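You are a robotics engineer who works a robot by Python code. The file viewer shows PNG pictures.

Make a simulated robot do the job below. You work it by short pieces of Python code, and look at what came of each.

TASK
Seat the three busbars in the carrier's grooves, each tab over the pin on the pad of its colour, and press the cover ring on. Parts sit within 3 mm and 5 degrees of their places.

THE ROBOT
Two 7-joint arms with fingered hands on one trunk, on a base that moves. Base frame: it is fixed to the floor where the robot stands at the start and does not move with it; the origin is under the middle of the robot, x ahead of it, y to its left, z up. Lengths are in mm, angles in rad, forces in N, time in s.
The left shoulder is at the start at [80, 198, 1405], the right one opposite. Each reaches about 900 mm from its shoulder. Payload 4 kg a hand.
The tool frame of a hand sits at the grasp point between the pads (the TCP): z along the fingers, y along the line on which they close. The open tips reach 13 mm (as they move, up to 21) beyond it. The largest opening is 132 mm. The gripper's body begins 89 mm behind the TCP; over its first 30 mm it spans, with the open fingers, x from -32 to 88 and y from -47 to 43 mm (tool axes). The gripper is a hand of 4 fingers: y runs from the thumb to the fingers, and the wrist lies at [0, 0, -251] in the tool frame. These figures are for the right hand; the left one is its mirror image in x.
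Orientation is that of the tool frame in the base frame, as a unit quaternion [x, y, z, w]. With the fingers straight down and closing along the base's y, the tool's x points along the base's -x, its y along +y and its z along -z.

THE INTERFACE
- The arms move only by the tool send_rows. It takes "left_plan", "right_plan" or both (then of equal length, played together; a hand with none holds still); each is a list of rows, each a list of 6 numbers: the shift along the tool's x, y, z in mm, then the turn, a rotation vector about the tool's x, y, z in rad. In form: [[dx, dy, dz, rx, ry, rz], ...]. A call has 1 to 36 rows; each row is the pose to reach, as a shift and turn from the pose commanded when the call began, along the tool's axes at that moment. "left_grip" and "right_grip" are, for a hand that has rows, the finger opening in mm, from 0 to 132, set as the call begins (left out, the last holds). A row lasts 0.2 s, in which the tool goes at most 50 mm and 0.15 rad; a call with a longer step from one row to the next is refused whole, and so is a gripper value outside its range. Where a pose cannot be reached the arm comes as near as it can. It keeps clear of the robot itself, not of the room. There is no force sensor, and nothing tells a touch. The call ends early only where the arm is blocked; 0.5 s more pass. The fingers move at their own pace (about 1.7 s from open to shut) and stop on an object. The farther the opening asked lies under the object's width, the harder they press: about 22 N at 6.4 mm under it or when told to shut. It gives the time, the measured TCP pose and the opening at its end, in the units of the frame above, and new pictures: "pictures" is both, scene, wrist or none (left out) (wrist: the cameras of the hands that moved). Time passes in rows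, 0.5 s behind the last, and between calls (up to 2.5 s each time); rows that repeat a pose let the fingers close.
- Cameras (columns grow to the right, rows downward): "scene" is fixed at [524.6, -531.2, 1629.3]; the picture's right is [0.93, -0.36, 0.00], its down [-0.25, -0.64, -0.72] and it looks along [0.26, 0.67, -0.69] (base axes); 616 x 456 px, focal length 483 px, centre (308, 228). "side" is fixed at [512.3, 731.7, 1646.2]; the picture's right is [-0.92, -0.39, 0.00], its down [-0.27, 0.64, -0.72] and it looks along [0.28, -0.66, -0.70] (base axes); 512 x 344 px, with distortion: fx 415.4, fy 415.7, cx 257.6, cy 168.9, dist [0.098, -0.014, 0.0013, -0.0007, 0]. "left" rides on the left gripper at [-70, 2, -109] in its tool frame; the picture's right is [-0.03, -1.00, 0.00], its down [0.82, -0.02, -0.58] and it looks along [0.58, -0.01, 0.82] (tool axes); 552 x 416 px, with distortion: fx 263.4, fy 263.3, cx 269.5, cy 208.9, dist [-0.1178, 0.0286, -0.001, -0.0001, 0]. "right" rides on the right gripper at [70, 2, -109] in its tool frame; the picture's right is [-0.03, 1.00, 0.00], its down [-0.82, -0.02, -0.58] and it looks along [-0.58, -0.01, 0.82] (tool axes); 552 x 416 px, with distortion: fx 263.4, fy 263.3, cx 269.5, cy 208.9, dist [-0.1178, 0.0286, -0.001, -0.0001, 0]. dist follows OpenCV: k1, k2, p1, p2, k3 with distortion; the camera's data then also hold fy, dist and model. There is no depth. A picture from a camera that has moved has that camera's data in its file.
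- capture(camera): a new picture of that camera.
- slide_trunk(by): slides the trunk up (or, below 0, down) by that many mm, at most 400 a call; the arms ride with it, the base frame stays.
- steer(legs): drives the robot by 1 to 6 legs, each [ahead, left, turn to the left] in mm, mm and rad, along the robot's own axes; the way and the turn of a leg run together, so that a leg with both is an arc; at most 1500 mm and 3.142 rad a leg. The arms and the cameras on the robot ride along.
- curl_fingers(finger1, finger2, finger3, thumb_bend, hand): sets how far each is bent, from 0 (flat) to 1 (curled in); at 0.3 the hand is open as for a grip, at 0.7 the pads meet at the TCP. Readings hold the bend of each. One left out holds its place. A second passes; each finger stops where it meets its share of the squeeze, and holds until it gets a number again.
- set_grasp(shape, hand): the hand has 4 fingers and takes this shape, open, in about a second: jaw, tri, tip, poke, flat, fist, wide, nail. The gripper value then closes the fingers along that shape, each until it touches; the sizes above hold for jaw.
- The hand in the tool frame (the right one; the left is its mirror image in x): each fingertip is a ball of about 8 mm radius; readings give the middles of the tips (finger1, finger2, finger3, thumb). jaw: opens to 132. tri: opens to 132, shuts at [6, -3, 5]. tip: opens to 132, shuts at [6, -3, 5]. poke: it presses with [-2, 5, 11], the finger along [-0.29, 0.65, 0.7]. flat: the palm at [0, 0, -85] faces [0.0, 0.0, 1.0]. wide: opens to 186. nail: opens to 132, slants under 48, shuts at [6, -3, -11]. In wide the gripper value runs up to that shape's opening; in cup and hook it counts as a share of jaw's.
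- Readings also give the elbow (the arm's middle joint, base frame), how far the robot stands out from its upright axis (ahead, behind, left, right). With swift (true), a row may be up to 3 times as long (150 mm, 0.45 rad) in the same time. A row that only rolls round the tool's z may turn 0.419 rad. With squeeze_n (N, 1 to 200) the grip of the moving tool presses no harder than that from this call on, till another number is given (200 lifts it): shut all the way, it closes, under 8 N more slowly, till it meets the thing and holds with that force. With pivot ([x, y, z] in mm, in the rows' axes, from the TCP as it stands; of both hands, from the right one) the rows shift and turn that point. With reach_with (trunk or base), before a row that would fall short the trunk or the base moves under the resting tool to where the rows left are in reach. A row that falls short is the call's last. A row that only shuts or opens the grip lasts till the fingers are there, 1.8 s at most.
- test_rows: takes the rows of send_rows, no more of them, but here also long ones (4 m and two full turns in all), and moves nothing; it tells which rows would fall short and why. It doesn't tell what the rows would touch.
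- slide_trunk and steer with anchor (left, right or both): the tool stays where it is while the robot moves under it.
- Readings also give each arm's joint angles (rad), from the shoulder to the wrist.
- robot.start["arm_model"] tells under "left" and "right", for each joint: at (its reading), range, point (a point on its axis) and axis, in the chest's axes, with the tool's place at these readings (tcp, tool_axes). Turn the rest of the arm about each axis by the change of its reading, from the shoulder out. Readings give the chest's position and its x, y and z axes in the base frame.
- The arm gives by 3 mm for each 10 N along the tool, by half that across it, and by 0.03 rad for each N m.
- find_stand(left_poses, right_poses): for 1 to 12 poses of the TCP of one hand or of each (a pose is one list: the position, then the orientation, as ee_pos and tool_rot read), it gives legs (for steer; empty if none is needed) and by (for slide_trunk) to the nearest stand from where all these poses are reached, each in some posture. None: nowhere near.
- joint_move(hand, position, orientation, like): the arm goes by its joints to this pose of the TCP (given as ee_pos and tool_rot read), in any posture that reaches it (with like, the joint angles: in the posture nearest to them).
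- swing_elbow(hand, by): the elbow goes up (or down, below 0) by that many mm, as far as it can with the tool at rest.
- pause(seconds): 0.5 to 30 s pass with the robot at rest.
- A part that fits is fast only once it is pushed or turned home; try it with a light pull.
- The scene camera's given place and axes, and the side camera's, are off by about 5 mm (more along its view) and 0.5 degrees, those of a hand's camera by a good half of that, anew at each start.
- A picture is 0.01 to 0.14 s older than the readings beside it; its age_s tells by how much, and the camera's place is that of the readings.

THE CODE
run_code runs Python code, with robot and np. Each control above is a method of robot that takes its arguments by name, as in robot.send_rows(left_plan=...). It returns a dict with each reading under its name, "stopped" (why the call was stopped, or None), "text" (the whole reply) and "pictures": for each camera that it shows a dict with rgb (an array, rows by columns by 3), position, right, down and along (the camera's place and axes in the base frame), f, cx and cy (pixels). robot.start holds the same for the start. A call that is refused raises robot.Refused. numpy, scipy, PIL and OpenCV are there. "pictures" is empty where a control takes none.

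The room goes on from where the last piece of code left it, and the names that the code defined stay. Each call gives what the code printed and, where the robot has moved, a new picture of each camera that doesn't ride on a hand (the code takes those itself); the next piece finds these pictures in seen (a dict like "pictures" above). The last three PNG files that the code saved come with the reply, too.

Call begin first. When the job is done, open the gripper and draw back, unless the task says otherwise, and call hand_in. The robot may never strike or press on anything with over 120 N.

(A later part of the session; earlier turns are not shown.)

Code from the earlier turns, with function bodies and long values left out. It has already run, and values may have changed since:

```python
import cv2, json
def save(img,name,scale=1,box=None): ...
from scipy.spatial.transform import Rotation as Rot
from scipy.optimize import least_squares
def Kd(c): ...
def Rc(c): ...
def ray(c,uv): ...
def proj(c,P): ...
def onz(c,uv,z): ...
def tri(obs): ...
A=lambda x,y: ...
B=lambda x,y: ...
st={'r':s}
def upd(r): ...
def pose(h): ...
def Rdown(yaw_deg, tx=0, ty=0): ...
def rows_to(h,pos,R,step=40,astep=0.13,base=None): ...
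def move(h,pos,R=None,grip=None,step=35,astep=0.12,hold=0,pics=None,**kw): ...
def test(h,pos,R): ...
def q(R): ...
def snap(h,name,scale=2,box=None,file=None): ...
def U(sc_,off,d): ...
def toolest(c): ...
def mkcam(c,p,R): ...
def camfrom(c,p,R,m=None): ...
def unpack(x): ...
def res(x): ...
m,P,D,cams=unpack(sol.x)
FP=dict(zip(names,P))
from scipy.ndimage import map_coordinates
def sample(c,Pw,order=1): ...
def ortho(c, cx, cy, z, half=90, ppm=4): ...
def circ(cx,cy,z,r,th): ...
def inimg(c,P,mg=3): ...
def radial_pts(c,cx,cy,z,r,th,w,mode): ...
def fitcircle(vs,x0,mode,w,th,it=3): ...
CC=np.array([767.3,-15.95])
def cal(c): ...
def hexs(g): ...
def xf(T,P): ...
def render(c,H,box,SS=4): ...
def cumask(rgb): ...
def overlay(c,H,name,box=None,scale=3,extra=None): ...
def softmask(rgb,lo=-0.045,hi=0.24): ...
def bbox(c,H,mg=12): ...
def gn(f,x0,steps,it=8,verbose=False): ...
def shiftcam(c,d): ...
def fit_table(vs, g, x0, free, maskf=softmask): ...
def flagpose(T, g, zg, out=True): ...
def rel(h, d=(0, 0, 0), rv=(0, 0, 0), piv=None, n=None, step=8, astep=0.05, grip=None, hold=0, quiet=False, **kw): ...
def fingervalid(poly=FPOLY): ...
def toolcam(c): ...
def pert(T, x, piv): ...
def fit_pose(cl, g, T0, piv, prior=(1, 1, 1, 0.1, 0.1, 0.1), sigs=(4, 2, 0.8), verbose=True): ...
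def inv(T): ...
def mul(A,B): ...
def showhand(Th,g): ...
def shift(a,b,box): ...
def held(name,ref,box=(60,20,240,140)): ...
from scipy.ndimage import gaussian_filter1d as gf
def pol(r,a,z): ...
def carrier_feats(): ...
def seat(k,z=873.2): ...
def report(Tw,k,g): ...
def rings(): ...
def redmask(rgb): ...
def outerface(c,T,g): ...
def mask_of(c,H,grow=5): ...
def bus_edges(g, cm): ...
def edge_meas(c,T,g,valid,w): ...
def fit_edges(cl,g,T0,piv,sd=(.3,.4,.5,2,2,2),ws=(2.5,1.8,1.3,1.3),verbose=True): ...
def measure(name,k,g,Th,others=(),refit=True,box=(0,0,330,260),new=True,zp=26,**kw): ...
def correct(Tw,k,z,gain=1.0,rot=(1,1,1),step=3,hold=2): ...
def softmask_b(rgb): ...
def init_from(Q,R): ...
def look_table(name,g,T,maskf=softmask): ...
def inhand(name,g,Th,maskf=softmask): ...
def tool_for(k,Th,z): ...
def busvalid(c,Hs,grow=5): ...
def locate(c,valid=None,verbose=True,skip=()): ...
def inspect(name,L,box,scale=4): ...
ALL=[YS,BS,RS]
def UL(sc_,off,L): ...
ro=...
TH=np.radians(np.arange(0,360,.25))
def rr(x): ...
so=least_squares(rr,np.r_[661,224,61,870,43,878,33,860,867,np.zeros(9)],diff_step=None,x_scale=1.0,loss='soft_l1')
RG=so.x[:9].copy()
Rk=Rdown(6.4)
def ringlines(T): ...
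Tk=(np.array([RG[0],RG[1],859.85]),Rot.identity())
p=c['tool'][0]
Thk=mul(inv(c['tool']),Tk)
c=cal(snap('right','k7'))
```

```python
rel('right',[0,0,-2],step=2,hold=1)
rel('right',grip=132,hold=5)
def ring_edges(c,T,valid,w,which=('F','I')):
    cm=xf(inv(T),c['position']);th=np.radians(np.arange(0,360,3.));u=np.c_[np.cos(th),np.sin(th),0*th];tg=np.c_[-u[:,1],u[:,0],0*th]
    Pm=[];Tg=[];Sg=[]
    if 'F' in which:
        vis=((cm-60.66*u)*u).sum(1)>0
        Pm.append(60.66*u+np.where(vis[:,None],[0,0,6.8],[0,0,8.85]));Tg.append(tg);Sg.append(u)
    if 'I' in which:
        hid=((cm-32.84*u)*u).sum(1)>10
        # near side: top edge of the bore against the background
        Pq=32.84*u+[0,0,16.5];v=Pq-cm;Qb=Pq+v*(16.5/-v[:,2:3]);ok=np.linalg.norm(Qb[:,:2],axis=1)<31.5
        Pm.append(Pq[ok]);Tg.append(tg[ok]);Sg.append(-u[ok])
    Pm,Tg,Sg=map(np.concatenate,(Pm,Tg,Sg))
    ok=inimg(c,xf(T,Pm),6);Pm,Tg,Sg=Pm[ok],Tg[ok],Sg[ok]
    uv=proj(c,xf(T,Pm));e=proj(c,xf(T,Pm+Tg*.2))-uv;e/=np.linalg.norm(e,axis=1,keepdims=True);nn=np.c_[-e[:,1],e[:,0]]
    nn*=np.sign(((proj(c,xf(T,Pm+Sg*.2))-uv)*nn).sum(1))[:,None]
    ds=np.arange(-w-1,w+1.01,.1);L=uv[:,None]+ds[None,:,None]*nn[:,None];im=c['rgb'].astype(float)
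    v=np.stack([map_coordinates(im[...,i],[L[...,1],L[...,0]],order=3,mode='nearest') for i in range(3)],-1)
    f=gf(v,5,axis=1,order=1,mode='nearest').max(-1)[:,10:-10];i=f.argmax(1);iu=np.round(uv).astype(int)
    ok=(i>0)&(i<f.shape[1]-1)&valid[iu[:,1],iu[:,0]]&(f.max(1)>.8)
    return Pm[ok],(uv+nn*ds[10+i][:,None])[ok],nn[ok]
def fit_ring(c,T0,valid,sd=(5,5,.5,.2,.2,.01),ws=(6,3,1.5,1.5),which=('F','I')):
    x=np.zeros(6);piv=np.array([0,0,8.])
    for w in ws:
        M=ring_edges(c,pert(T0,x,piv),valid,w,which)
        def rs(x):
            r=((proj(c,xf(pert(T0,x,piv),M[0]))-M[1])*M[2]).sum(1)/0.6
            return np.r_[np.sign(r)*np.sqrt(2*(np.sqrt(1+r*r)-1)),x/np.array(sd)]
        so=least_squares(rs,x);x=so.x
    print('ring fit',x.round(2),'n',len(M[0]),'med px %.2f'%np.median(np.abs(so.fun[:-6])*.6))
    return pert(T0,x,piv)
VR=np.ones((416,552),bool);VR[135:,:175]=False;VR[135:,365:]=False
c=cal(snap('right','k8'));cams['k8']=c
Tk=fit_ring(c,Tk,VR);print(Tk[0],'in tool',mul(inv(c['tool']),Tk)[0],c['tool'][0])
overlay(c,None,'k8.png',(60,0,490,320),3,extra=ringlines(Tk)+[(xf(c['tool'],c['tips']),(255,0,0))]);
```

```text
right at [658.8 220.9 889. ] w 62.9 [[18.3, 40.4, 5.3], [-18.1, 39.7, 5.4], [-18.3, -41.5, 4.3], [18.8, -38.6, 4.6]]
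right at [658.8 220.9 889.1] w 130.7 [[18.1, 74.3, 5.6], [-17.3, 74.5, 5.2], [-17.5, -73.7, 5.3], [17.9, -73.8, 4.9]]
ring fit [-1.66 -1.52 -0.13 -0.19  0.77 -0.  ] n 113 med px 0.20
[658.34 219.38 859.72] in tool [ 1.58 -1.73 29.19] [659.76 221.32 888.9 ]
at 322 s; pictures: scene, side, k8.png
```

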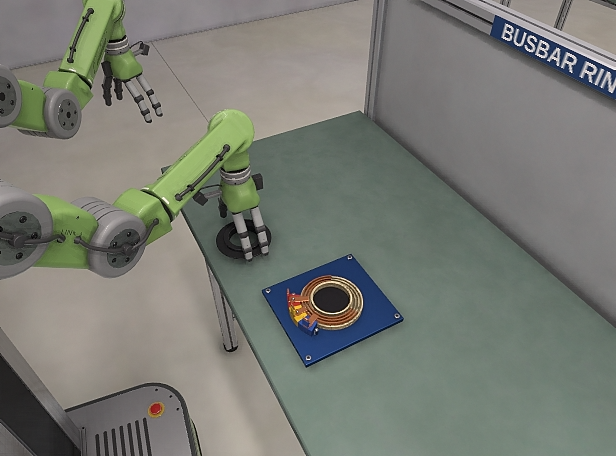

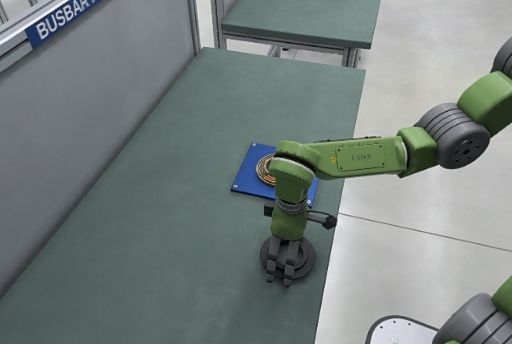

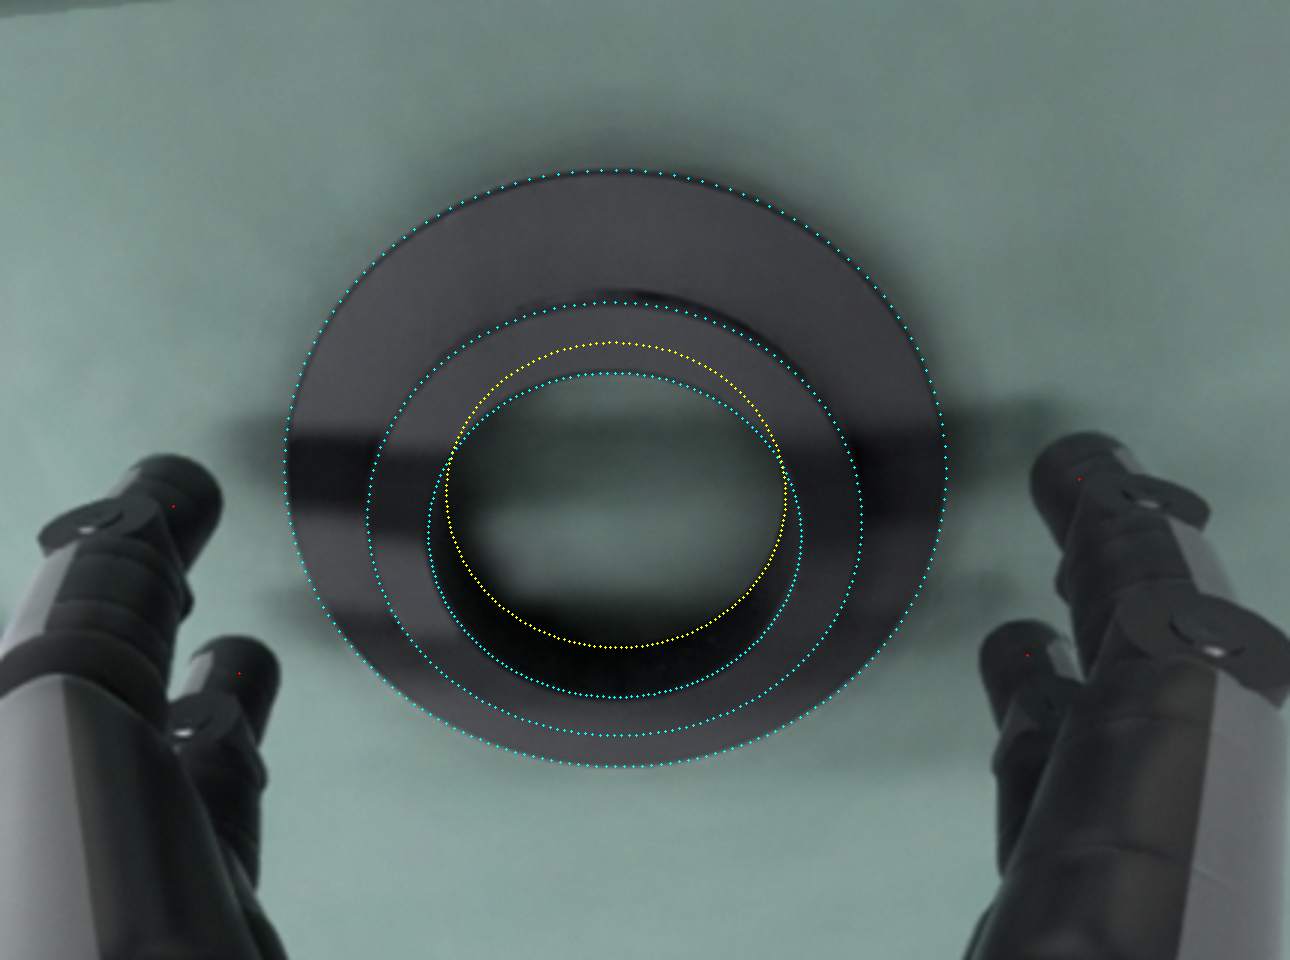

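```python
Tk=(np.r_[Tk[0][:2],859.8],Rot.identity())
d=Tk[0]-c['tool'][0]
rel('right',[d[0],d[1],-10],step=4,hold=1,quiet=True)
def ring_in_tool(name,Tguess,sd=(5,5,5,.02,.02,.01),V=None,ws=(6,3,1.5,1.5)):
    c0=snap('right',name);cams[name]=cal(c0);ct=toolcam(c0)
    T=fit_ring(ct,Tguess,VR if V is None else V,sd=sd,ws=ws);print('  ring in tool',T[0],'tcp',cams[name]['tool'][0])
    overlay(ct,None,name+'.png',(60,0,490,320),3,extra=ringlines(T)+[(c0['tips'],(255,0,0))]);return T
VR[135:,:150]=False
Thk=(np.array([0,0,19.]),Rk.inv())
Thk=ring_in_tool('k9',Thk)
for i in range(4):
    z0=Thk[0][2]
    rel('right',[0,0,-2],step=1,hold=1,quiet=True)
    Thk=ring_in_tool('k9',(Thk[0]-[0,0,1.5],Thk[1]))
    if z0-Thk[0][2]<0.9: break
print(st['r']['right_fingertips'])
```

```text
ring fit [ 0.02  0.89 -1.08 -0.    0.02  0.  ] n 103 med px 0.29
  ring in tool [-0.12  0.89 20.08] tcp [658.66 218.32 880.76]
ring fit [-0.05 -0.23  0.47 -0.    0.02  0.  ] n 103 med px 0.29
  ring in tool [-0.04  0.66 18.11] tcp [659.28 219.02 878.38]
ring fit [-0.03 -0.21  0.62 -0.    0.01  0.  ] n 96 med px 0.21
  ring in tool [ 0.01  0.45 16.  ] tcp [658.79 219.5  875.81]
ring fit [0.39 0.43 0.13 0.   0.01 0.  ] n 98 med px 0.20
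  ring in tool [-0.42  0.84 14.36] tcp [658.25 218.29 874.43]
ring fit [-0.23 -0.49  0.33 -0.    0.01  0.  ] n 93 med px 0.20
  ring in tool [-0.14  0.37 12.53] tcp [659.08 219.27 872.55]
[[18.1, 74.3, 5.6], [-17.3, 74.5, 5.2], [-17.5, -73.7, 5.3], [17.9, -73.8, 4.9]]
at 326 s; pictures: scene, side, k9.png
```

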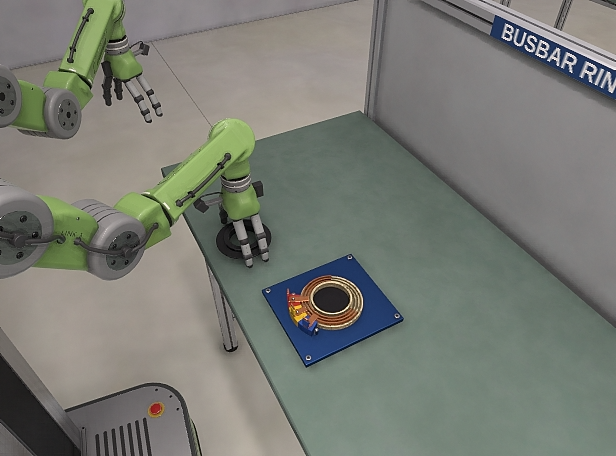

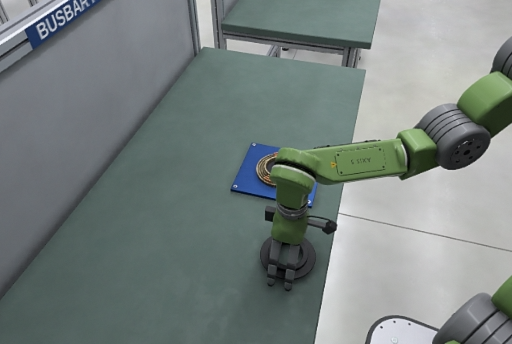

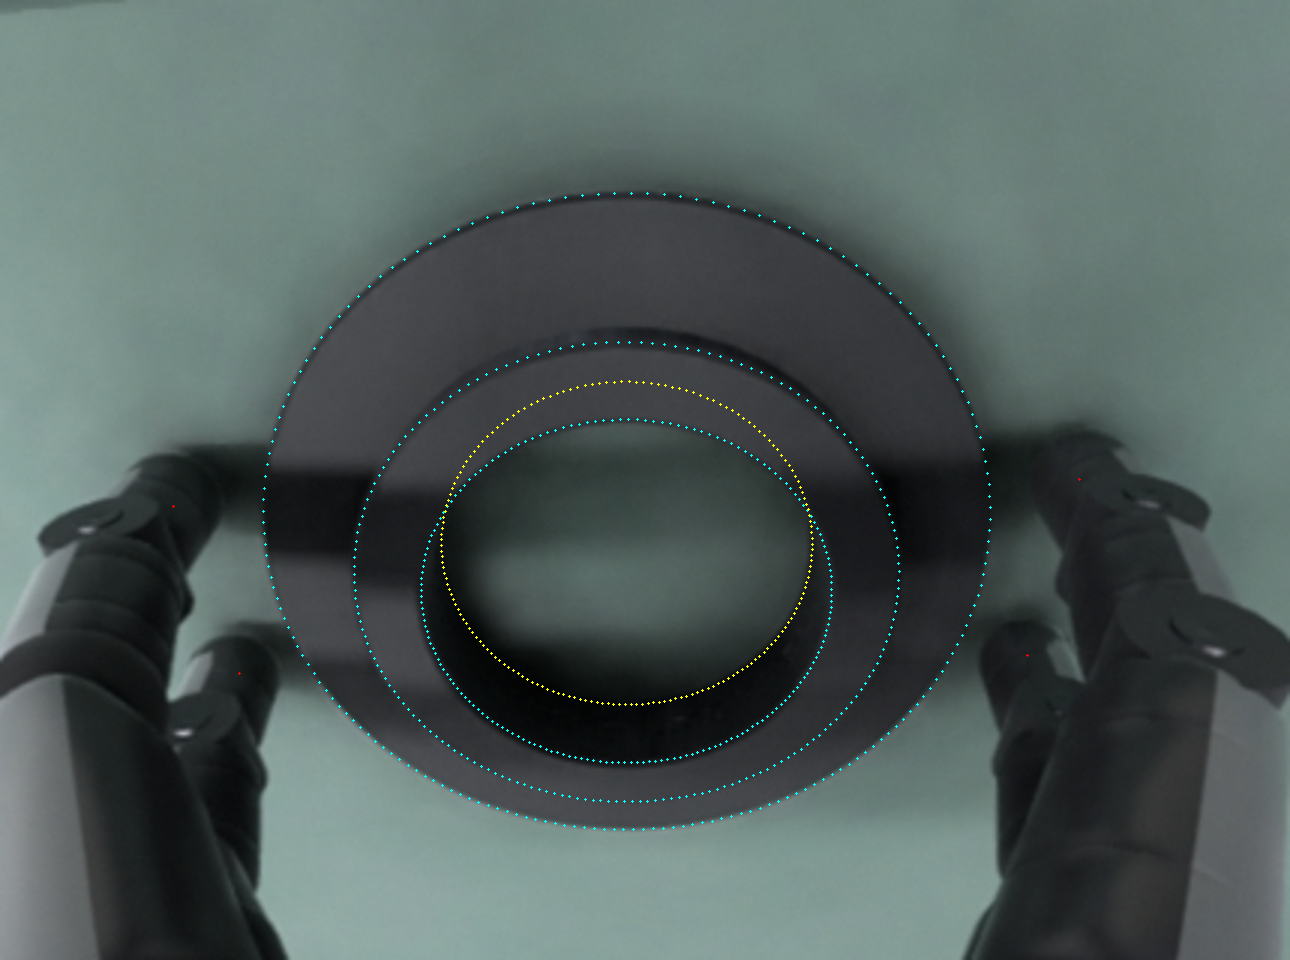

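```python
rel('right',grip=0,hold=7,squeeze_n=10)
VR=np.ones((416,552),bool);VR[135:,:165]=False;VR[135:,375:]=False;VR[200:,:185]=False;VR[200:,360:]=False
Thk=ring_in_tool('k10',Thk,sd=(5,5,5,2,2,.01));print(np.degrees((Rk*Thk[1]).as_rotvec()))
rel('right',[0,0,10],step=3,hold=2)
Thk=ring_in_tool('k11',Thk,sd=(5,5,5,2,2,.01));print(np.degrees((Rk*Thk[1]).as_rotvec()))
```

```text
right at [659.2 219.6 873.4] w 111.2 [[17.4, 62.8, 5.3], [-17.6, 62.6, 4.7], [-18.0, -64.1, 4.8], [19.5, -63.5, 5.6]]
ring fit [-0.24 -1.01  0.57 -0.06  0.55  0.  ] n 91 med px 0.11
  ring in tool [ 0.29 -0.6  11.96] tcp [659.19 219.37 872.97]
[-0.06  0.63  0.  ]
right at [658.7 218.  882.8] w 111.2 [[17.4, 62.8, 5.3], [-17.6, 62.6, 4.7], [-18.0, -64.1, 4.8], [19.5, -63.5, 5.6]]
ring fit [-0.01 -0.04 -0.21  0.09 -0.44  0.  ] n 80 med px 0.11
  ring in tool [ 0.25 -0.63 12.17] tcp [659.47 218.41 882.01]
[ 0.03  0.18 -0.  ]
at 329 s; pictures: scene, side, k10.png, k11.png
```

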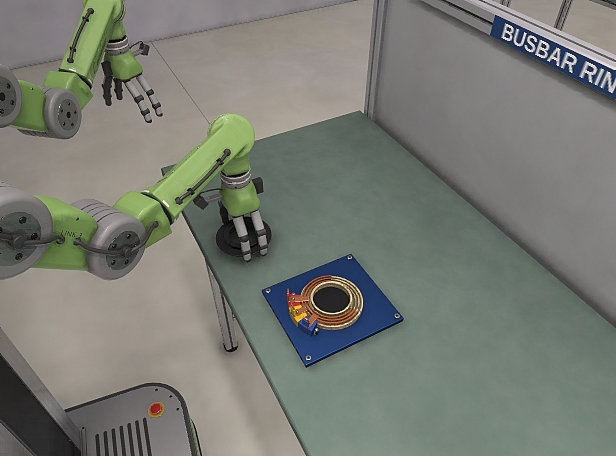

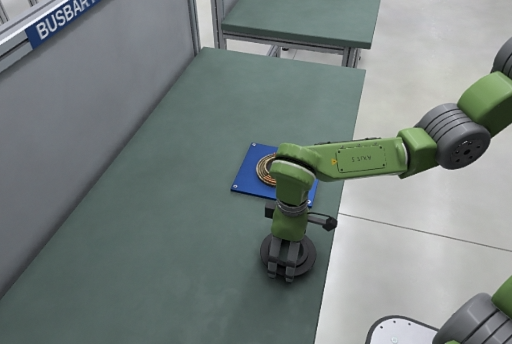

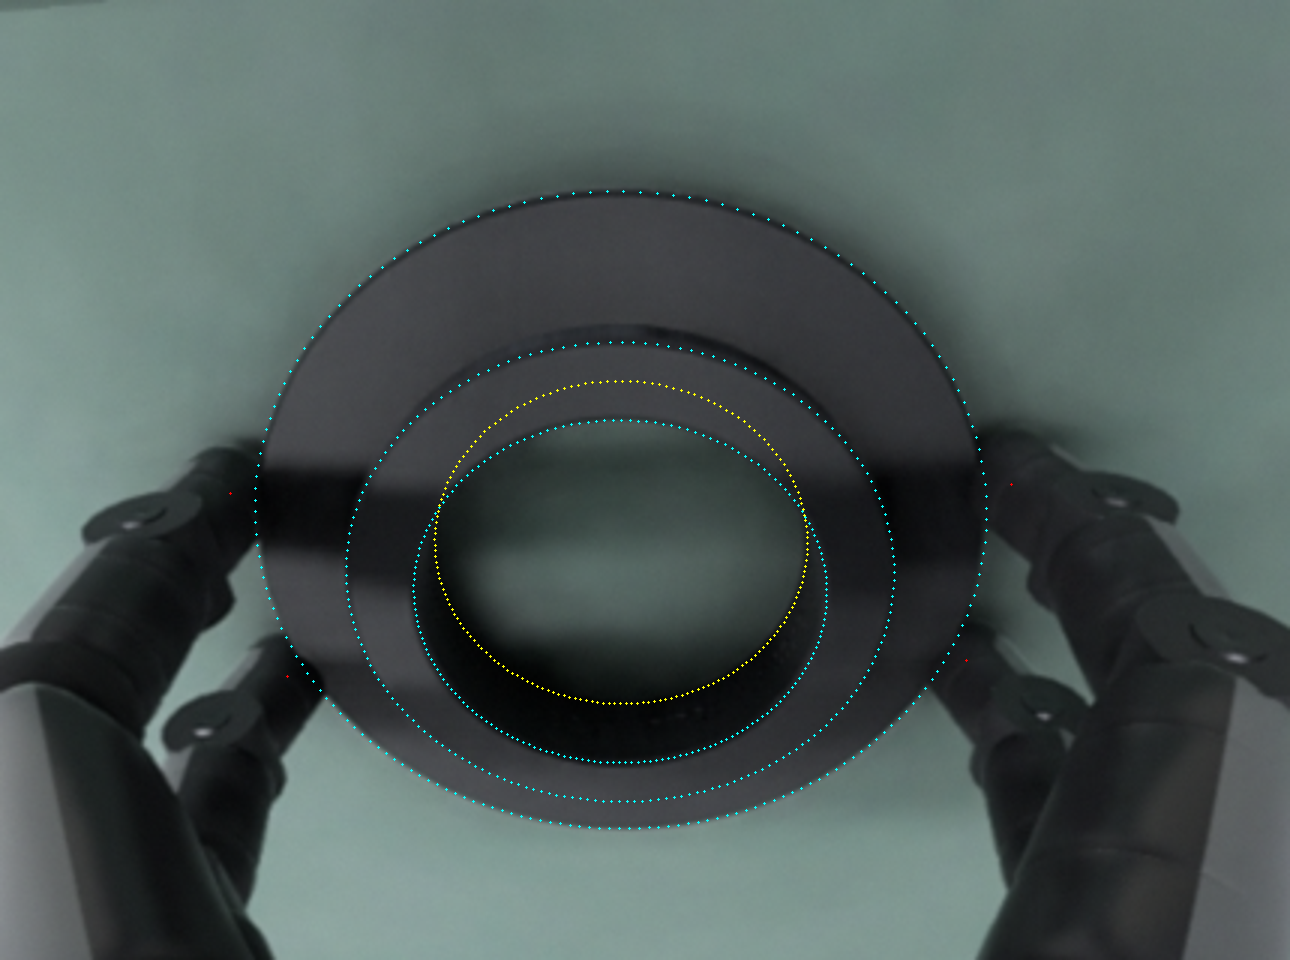

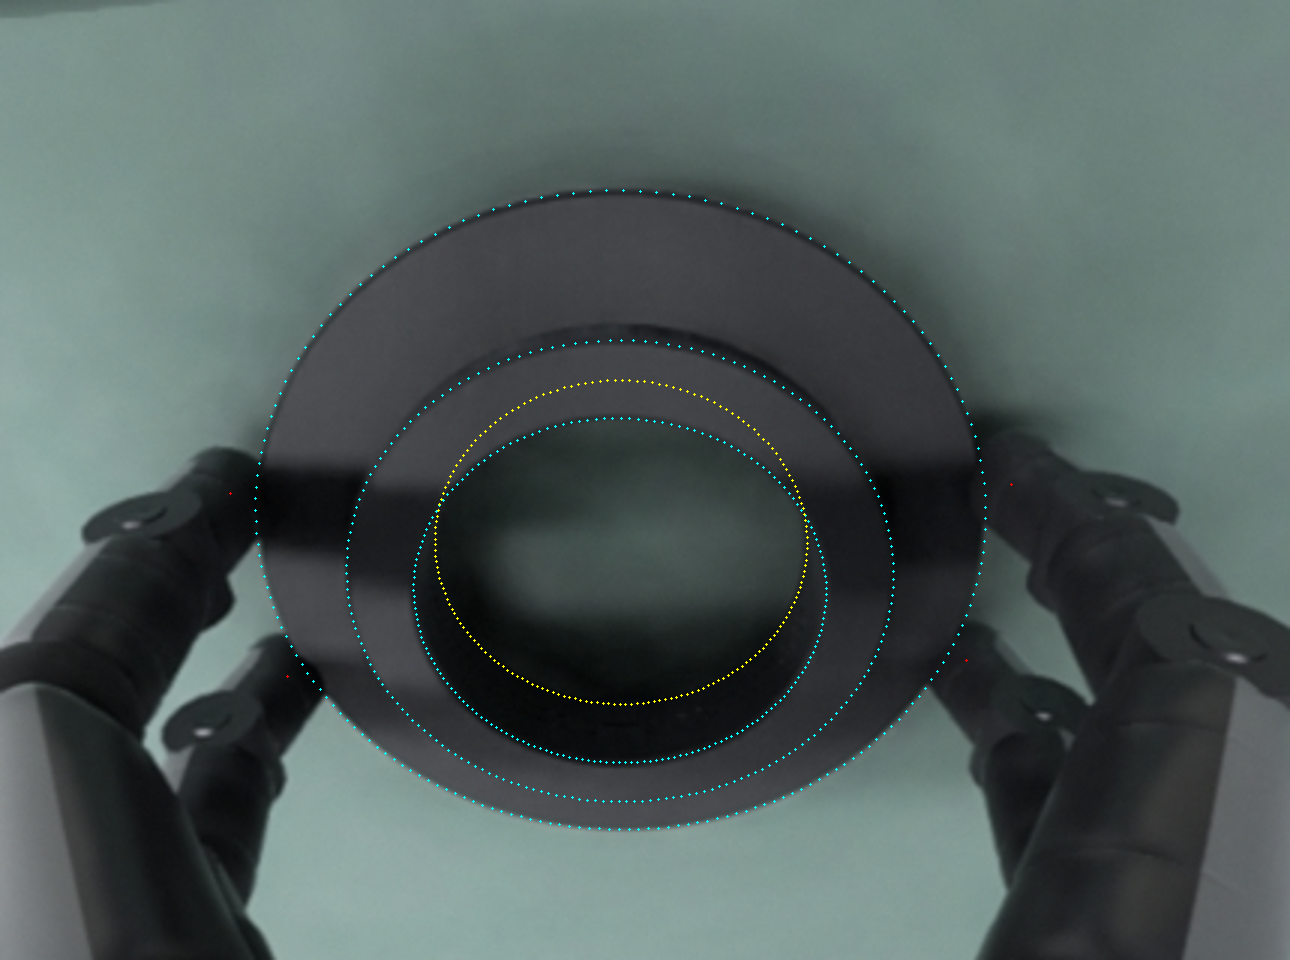

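```python
rel('right',[70,0,0],n=4,quiet=True)
rel('right',[0,0,10],n=1,quiet=True)
rel('right',[0,0,-10],n=1,quiet=True)
upd(robot.pause(seconds=4))
Thk=ring_in_tool('k12',Thk,sd=(5,5,5,2,2,.01));print(np.degrees((Rk*Thk[1]).as_rotvec()))
assert abs(Thk[0][2]-12)<1
move('right',[785,170,885],Rk,step=12)
rel('right',[0,0,35],step=5)
Thk=ring_in_tool('k13',Thk,sd=(5,5,5,2,2,.01));print(np.degrees((Rk*Thk[1]).as_rotvec()))
assert abs(Thk[0][2]-12)<1
move('right',[780,-16,920],Rk,step=12)
move('right',[CC[0],CC[1],918],Rk,step=4,hold=2)
c=cal(snap('right','k14'));cams['k14']=c
overlay(c,None,'k14.png',(60,0,490,320),3,extra=ringlines(mul(c['tool'],Thk))+rings());
```

```text
ring fit [-0.02  0.23 -0.16 -0.07  0.22  0.  ] n 92 med px 0.10
  ring in tool [ 0.27 -0.41 12.33] tcp [728.5  218.78 882.38]
[-0.04  0.4  -0.  ]
right at [786.2 169.9 883.7] err [ 1.2 -0.1 -1.3] rot err deg [-0.01  0.11 -0.21] w 111.6
right at [786.3 169.8 919.6] w 111.6 [[18.3, 62.9, 6.5], [-17.8, 63.1, 5.5], [-18.0, -64.1, 4.8], [17.4, -63.7, 5.9]]
ring fit [-0.    0.06 -0.09 -0.09  0.04  0.  ] n 98 med px 0.19
  ring in tool [ 0.27 -0.36 12.42] tcp [786.31 169.75 919.27]
[-0.13  0.44  0.  ]
right at [780.2 -15.  919.9] err [ 0.2  1.  -0.1] rot err deg [-0.01  0.11 -0.09] w 111.8
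right at [766.6 -17.2 918.5] err [-0.7  -1.25  0.5 ] rot err deg [-0.12  0.11  0.25] w 112.0
at 345 s; pictures: scene, side, k12.png, k13.png, k14.png
```

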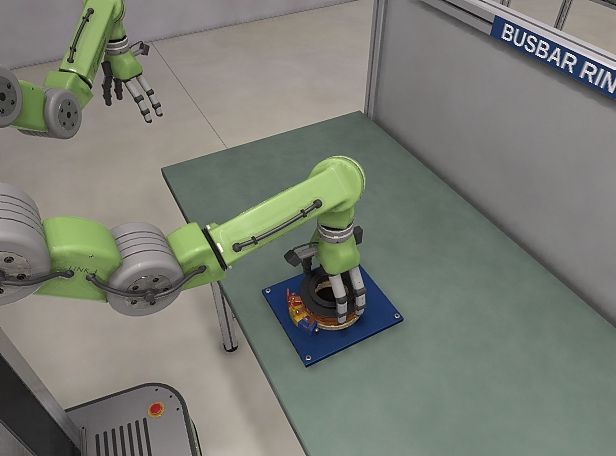

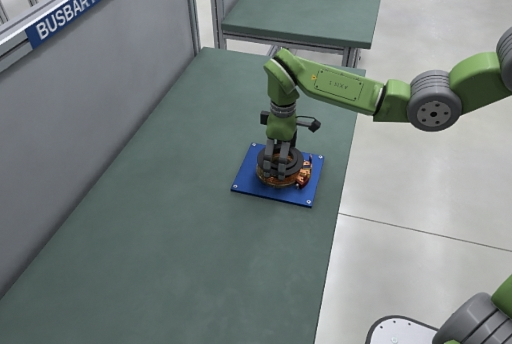

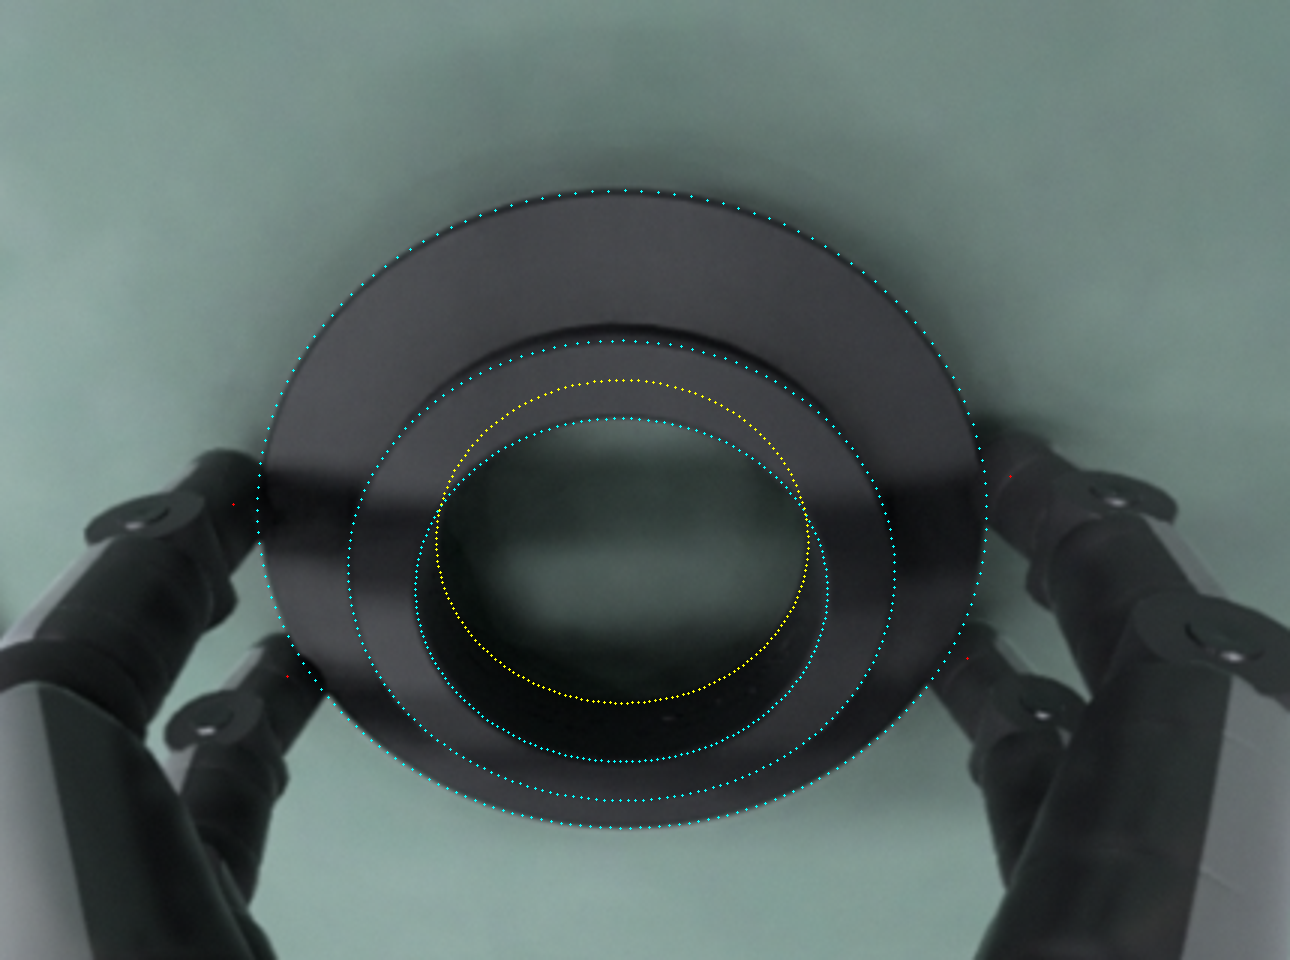

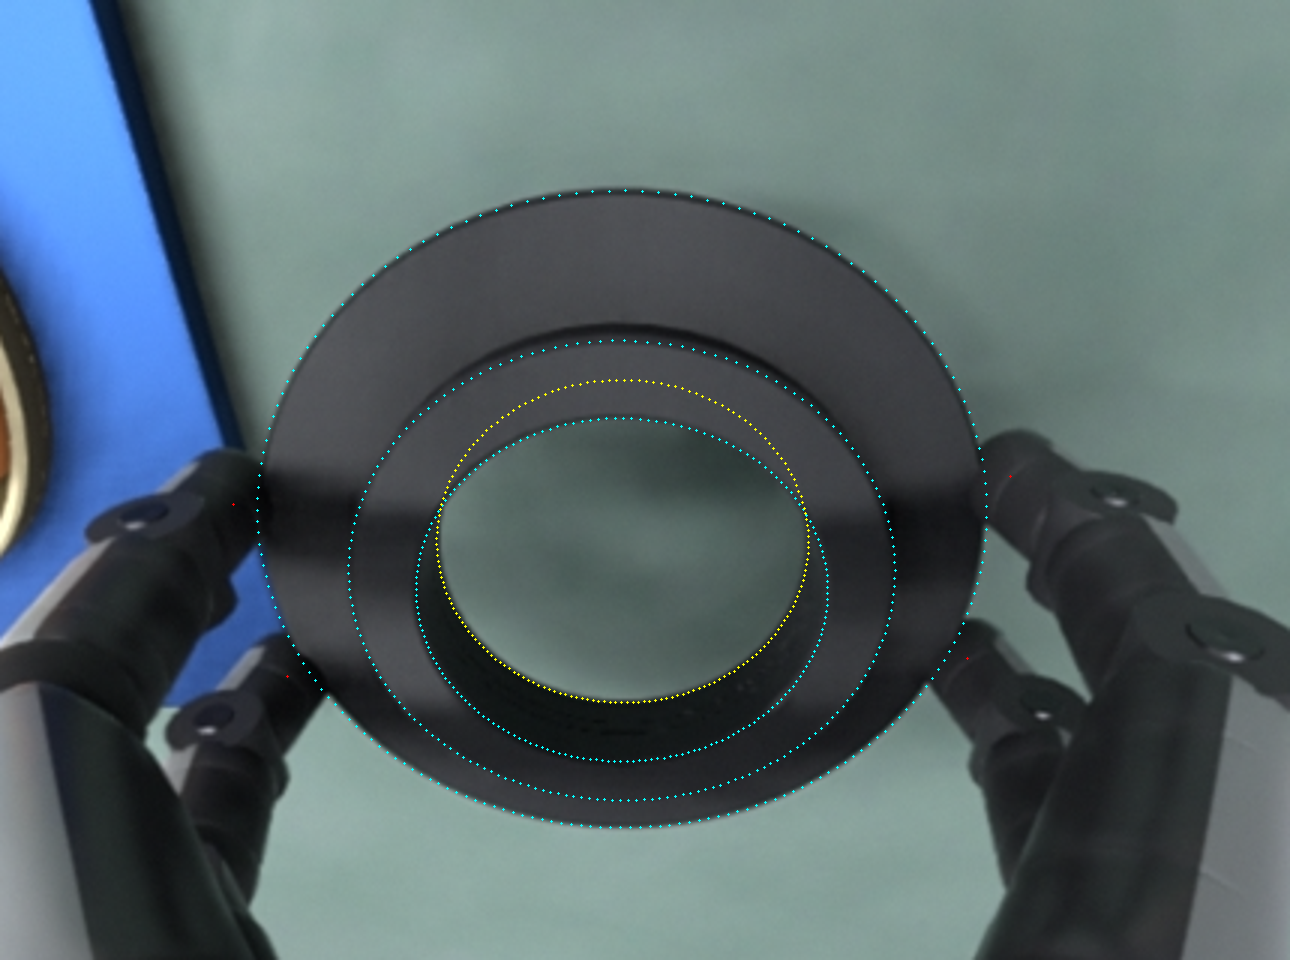

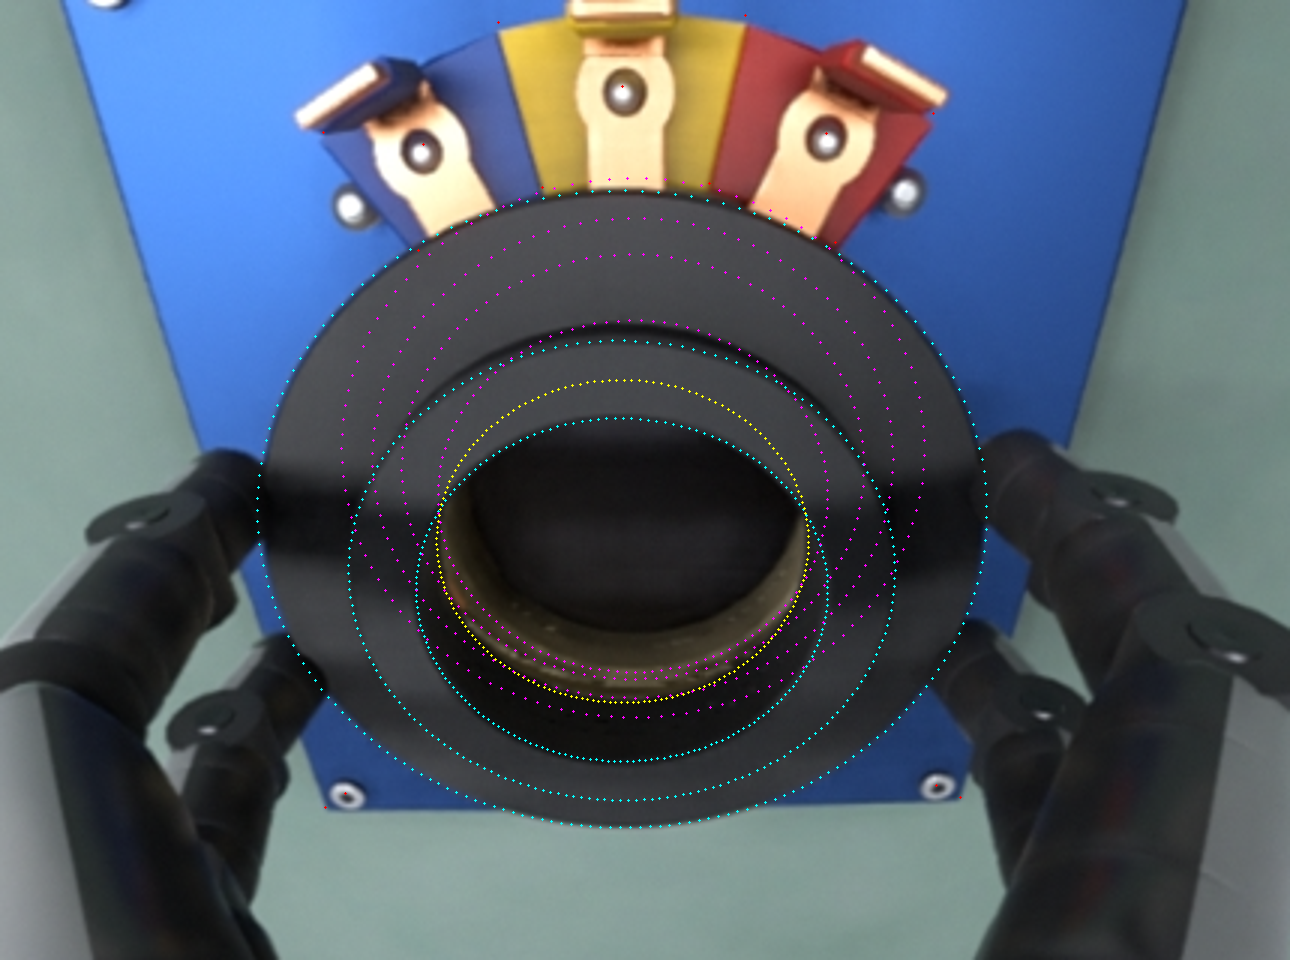

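```python
def blob(c,uv,rad):
    im=c['rgb'].astype(float).min(-1);uv=np.array(uv,float)
    for k in range(4):
        Y,X=np.mgrid[int(uv[1])-12:int(uv[1])+13,int(uv[0])-12:int(uv[0])+13]
        v=im[np.clip(Y,0,415),np.clip(X,0,551)];mk=np.hypot(X-uv[0],Y-uv[1])<=rad
        w=np.clip(v-np.percentile(v[mk],35),0,None)*mk
        if rad>5: w=np.minimum(w,.5*w.max())
        uv=np.array([(w*X).sum(),(w*Y).sum()])/w.sum()
    return uv
def ringmask(c,T,grow=7):
    m_=np.zeros((416,552),np.uint8);th=np.radians(np.arange(0,360,4.))
    pts=np.vstack([proj(c,xf(T,circ(0,0,z,60.7,th))) for z in(6.8,8.9)])
    cv2.fillConvexPoly(m_,cv2.convexHull(np.round(pts).astype(np.int32)),1)
    return cv2.dilate(m_,np.ones((grow,grow)))>0
def measure_ring(name,Thk,refit=True):
    c0=snap('right',name);c=cal(c0);ct=toolcam(c0)
    bus=np.zeros((416,552),bool)
    for T,g in ALL: bus|=mask_of(c,xf(T,hexs(g))[-2:],5)
    if refit:
        V=VR&~bus
        Thk=fit_ring(ct,Thk,V,sd=(.5,.5,.3,.2,.2,.01),ws=(2,1.5),which=('F',));print('  in tool',Thk[0])
    V=~ringmask(ct,Thk)&~bus;V[135:,:160]=False;V[135:,380:]=False
    V[250:300,160:380]=~ringmask(ct,Thk)[250:300,160:380]
    c=locate(c,V,skip=('ridge','outer'))
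    # add the pins and the far screws
    ks=['b','y','r','S2','S3'];uv=np.array([blob(c,proj(c,FP[k])[0],4.2 if len(k)==1 else 7.5) for k in ks])
    print('  point residuals',(proj(c,[FP[k] for k in ks])-uv).round(1).tolist())
    cams[name]=c;Tw=mul(c['tool'],Thk)
    print('  ring off centre',(Tw[0][:2]-CC).round(2),'spigot bottom z %.1f'%Tw[0][2],'tilt deg',np.degrees(Tw[1].as_rotvec())[:2])
    overlay(c,None,name+'.png',(60,0,490,320),3,extra=ringlines(Tw)+rings()[3:])
    return Thk,Tw
Thk,Tw=measure_ring('k14',Thk)
d=np.r_[CC-Tw[0][:2],893-Tw[0][2]]
rel('right',d,step=3,hold=2,quiet=True)
Thk,Tw=measure_ring('k15',Thk)
```

```text
ring fit [-0.04  0.04 -0.21  0.12 -0.16  0.  ] n 61 med px 0.11
  in tool [ 0.28 -0.29 12.62]
locate: shift [-0.84 -0.06 -0.56] turn [-0.02  0.    0.01] n 59 med px 0.28
  point residuals [[0.9, -0.9], [0.2, -0.4], [-0.4, -0.8], [-0.6, -1.9], [-0.5, -2.0]]
  ring off centre [-0.69 -1.77] spigot bottom z 904.8 tilt deg [-0.19  0.42]
ring fit [-0.04  0.04 -0.13  0.05 -0.18  0.  ] n 60 med px 0.15
  in tool [ 0.29 -0.25 12.75]
locate: shift [-0.27  0.17 -0.39] turn [-0.02 -0.01  0.01] n 61 med px 0.20
  point residuals [[0.6, -1.8], [0.2, -1.4], [0.1, -1.7], [-0.3, -1.5], [-1.1, -2.9]]
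  ring off centre [0.45 0.11] spigot bottom z 892.5 tilt deg [-0.1   0.19]
at 347 s; pictures: scene, side, k14.png, k15.png
```

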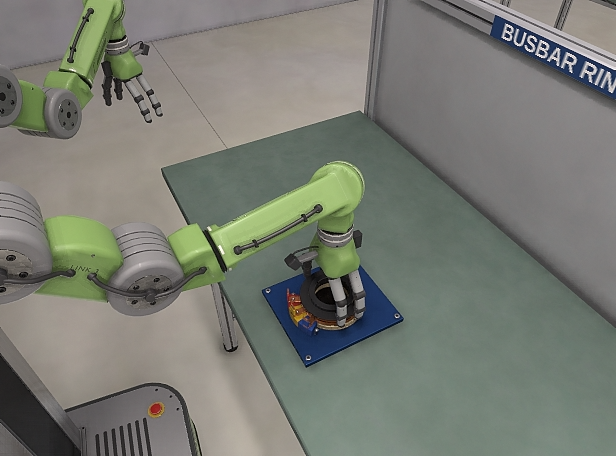

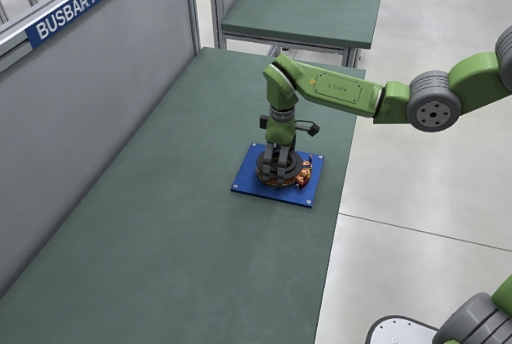

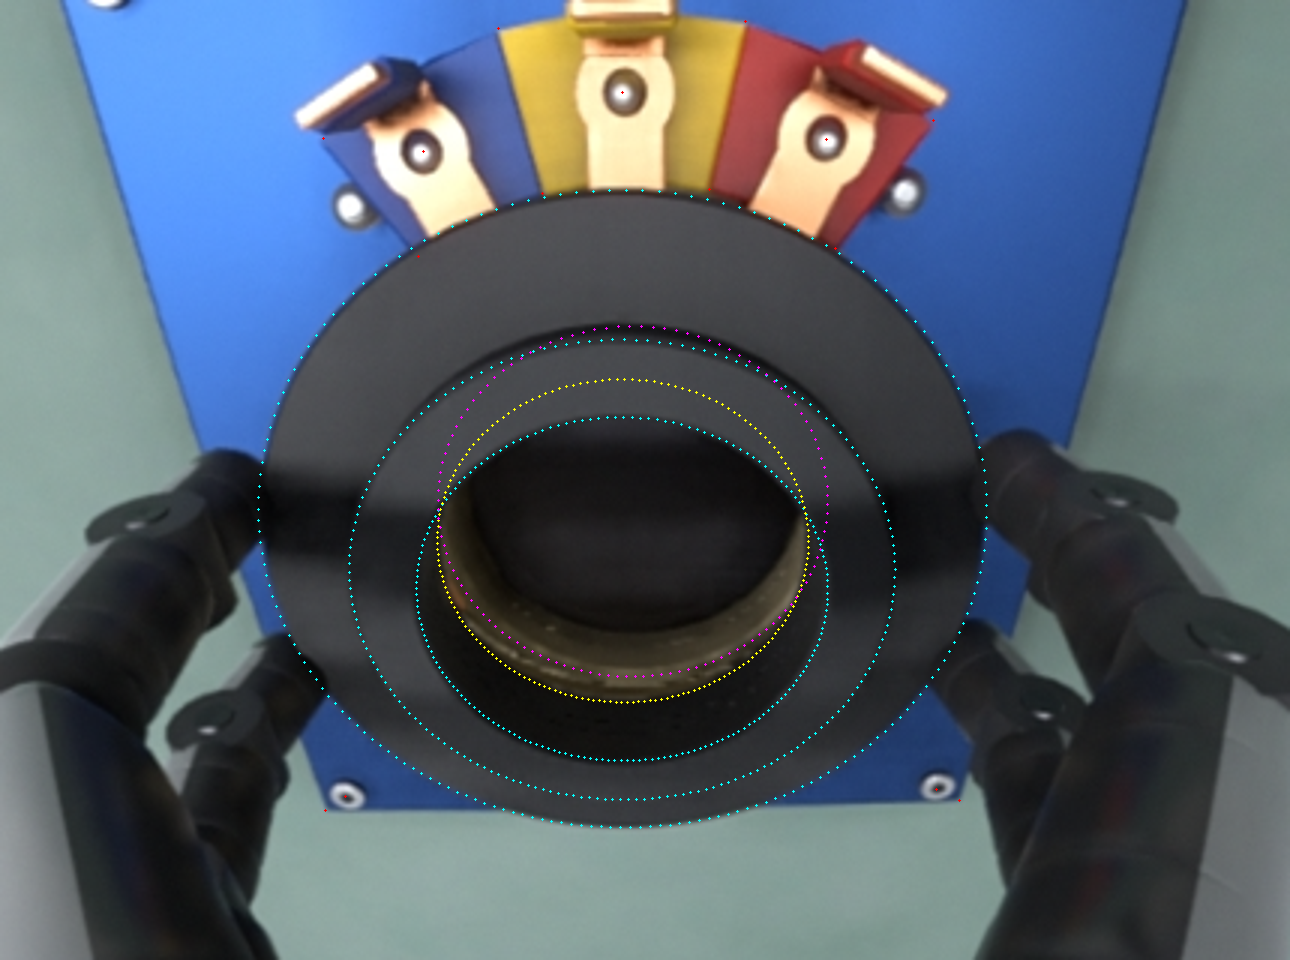

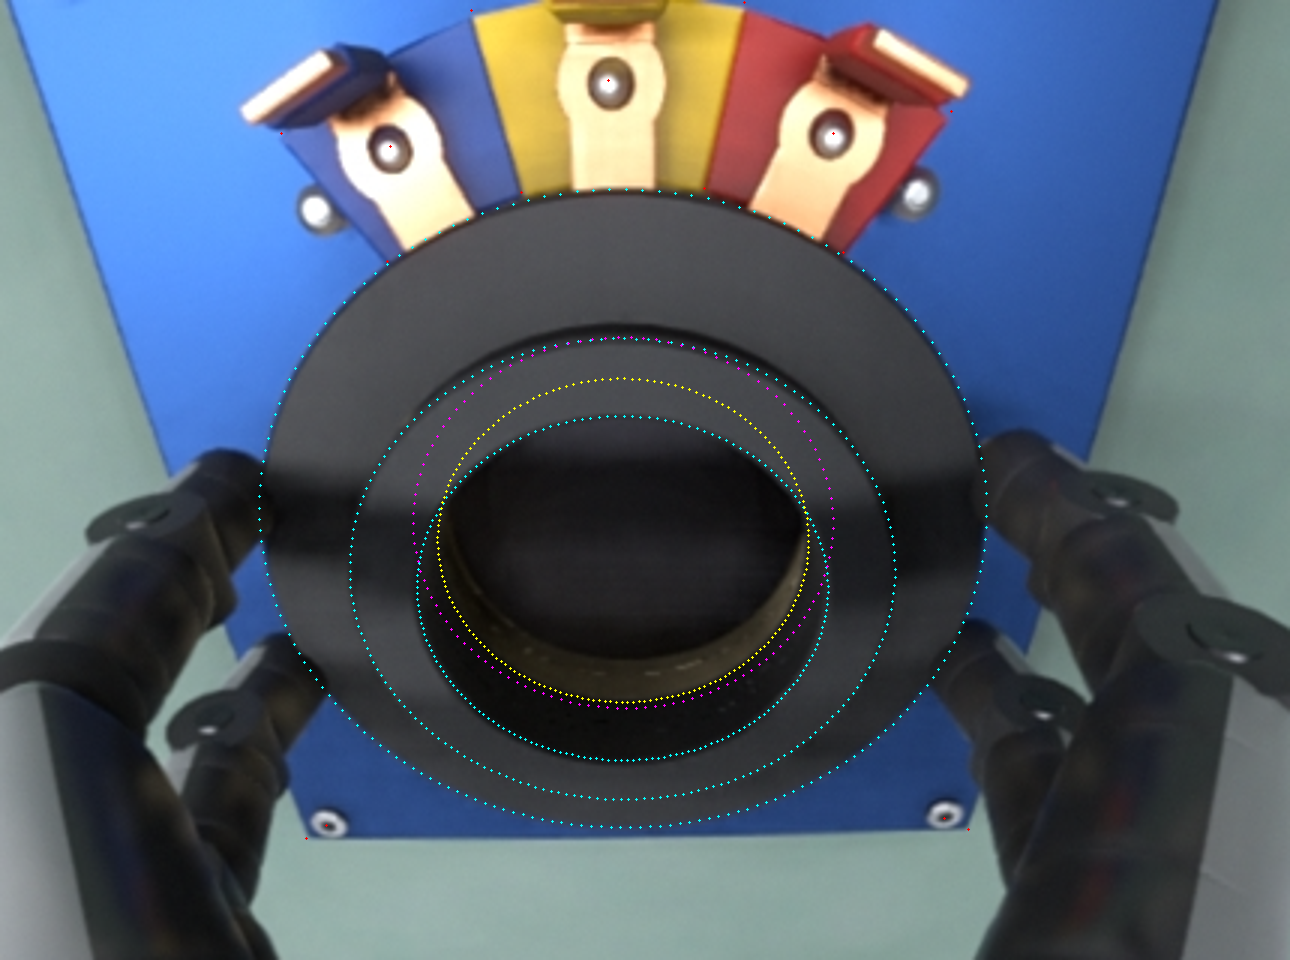

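```python
Thk0=Thk
for i in range(4):
    rel('right',[0,0,-2.2],step=1,hold=1,quiet=True)
    Thk,Tw=measure_ring('k%d'%(16+i),Thk)
    print('  tcp',cams['k%d'%(16+i)]['tool'][0],st['r']['right_fingertips'],'ring tilt in hand',np.degrees((Thk0[1].inv()*Thk[1]).as_rotvec()))
    if Thk0[0][2]-Thk[0][2]>0.5: break
```

```text
ring fit [-0.02 -0.03 -0.13  0.03 -0.14 -0.  ] n 62 med px 0.11
  in tool [ 0.29 -0.28 12.88]
locate: shift [-0.13  0.52 -0.69] turn [-0.02 -0.01  0.  ] n 65 med px 0.24
  point residuals [[0.8, -1.5], [0.4, -1.0], [-0.0, -1.3], [-0.3, -1.3], [-0.3, -1.9]]
  ring off centre [0.08 0.95] spigot bottom z 889.9 tilt deg [-0.15  0.01]
  tcp [767.65 -14.64 902.76] [[18.0, 63.4, 5.5], [-17.8, 63.1, 5.5], [-18.3, -63.5, 6.4], [17.4, -63.7, 5.9]] ring tilt in hand [ 0.03 -0.14 -0.  ]
ring fit [-0.    0.02 -0.07  0.02 -0.09 -0.  ] n 62 med px 0.10
  in tool [ 0.28 -0.26 12.95]
locate: shift [-0.44  0.23 -0.65] turn [-0.03  0.    0.01] n 66 med px 0.16
  point residuals [[0.7, -1.9], [0.3, -1.5], [-0.1, -1.7], [-0.6, -1.0], [-0.9, -2.2]]
  ring off centre [0.39 0.38] spigot bottom z 887.8 tilt deg [-0.04 -0.15]
  tcp [767.93 -15.25 900.71] [[18.0, 63.4, 5.5], [-17.8, 63.1, 5.5], [-18.3, -63.5, 6.4], [17.4, -63.7, 5.9]] ring tilt in hand [ 0.05 -0.23 -0.  ]
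ring fit [-0.05 -0.05  0.3   0.06 -0.34 -0.  ] n 62 med px 0.16
  in tool [ 0.29 -0.3  12.66]
locate: shift [-0.59  1.03 -0.6 ] turn [-0.03 -0.01 -0.  ] n 61 med px 0.19
  point residuals [[0.8, -1.8], [0.5, -1.3], [-0.1, -1.8], [-0.1, -0.9], [-0.9, -2.0]]
  ring off centre [0.67 0.46] spigot bottom z 886.8 tilt deg [ 0.09 -0.45]
  tcp [768.22 -15.14 899.48] [[18.0, 63.4, 5.5], [-17.8, 63.1, 5.5], [-18.3, -63.5, 6.4], [17.4, -63.7, 5.9]] ring tilt in hand [ 0.12 -0.57 -0.  ]
ring fit [-0.13 -0.01 -0.35 -0.    0.06 -0.  ] n 61 med px 0.10
  in tool [ 0.42 -0.3  13.01]
locate: shift [-0.06 -0.15 -0.65] turn [-0.02 -0.01  0.02] n 64 med px 0.20
  point residuals [[0.9, -1.5], [0.3, -0.7], [-0.3, -1.1], [-0.2, -1.0], [-0.2, -2.2]]
  ring off centre [0.47 0.54] spigot bottom z 883.9 tilt deg [-0.04 -0.39]
  tcp [768.16 -15.02 896.92] [[18.0, 63.4, 5.5], [-17.8, 63.1, 5.5], [-18.3, -63.5, 6.4], [17.4, -63.7, 5.9]] ring tilt in hand [ 0.11 -0.51  0.  ]
at 352 s; pictures: scene, side, k17.png, k18.png, k19.png
```

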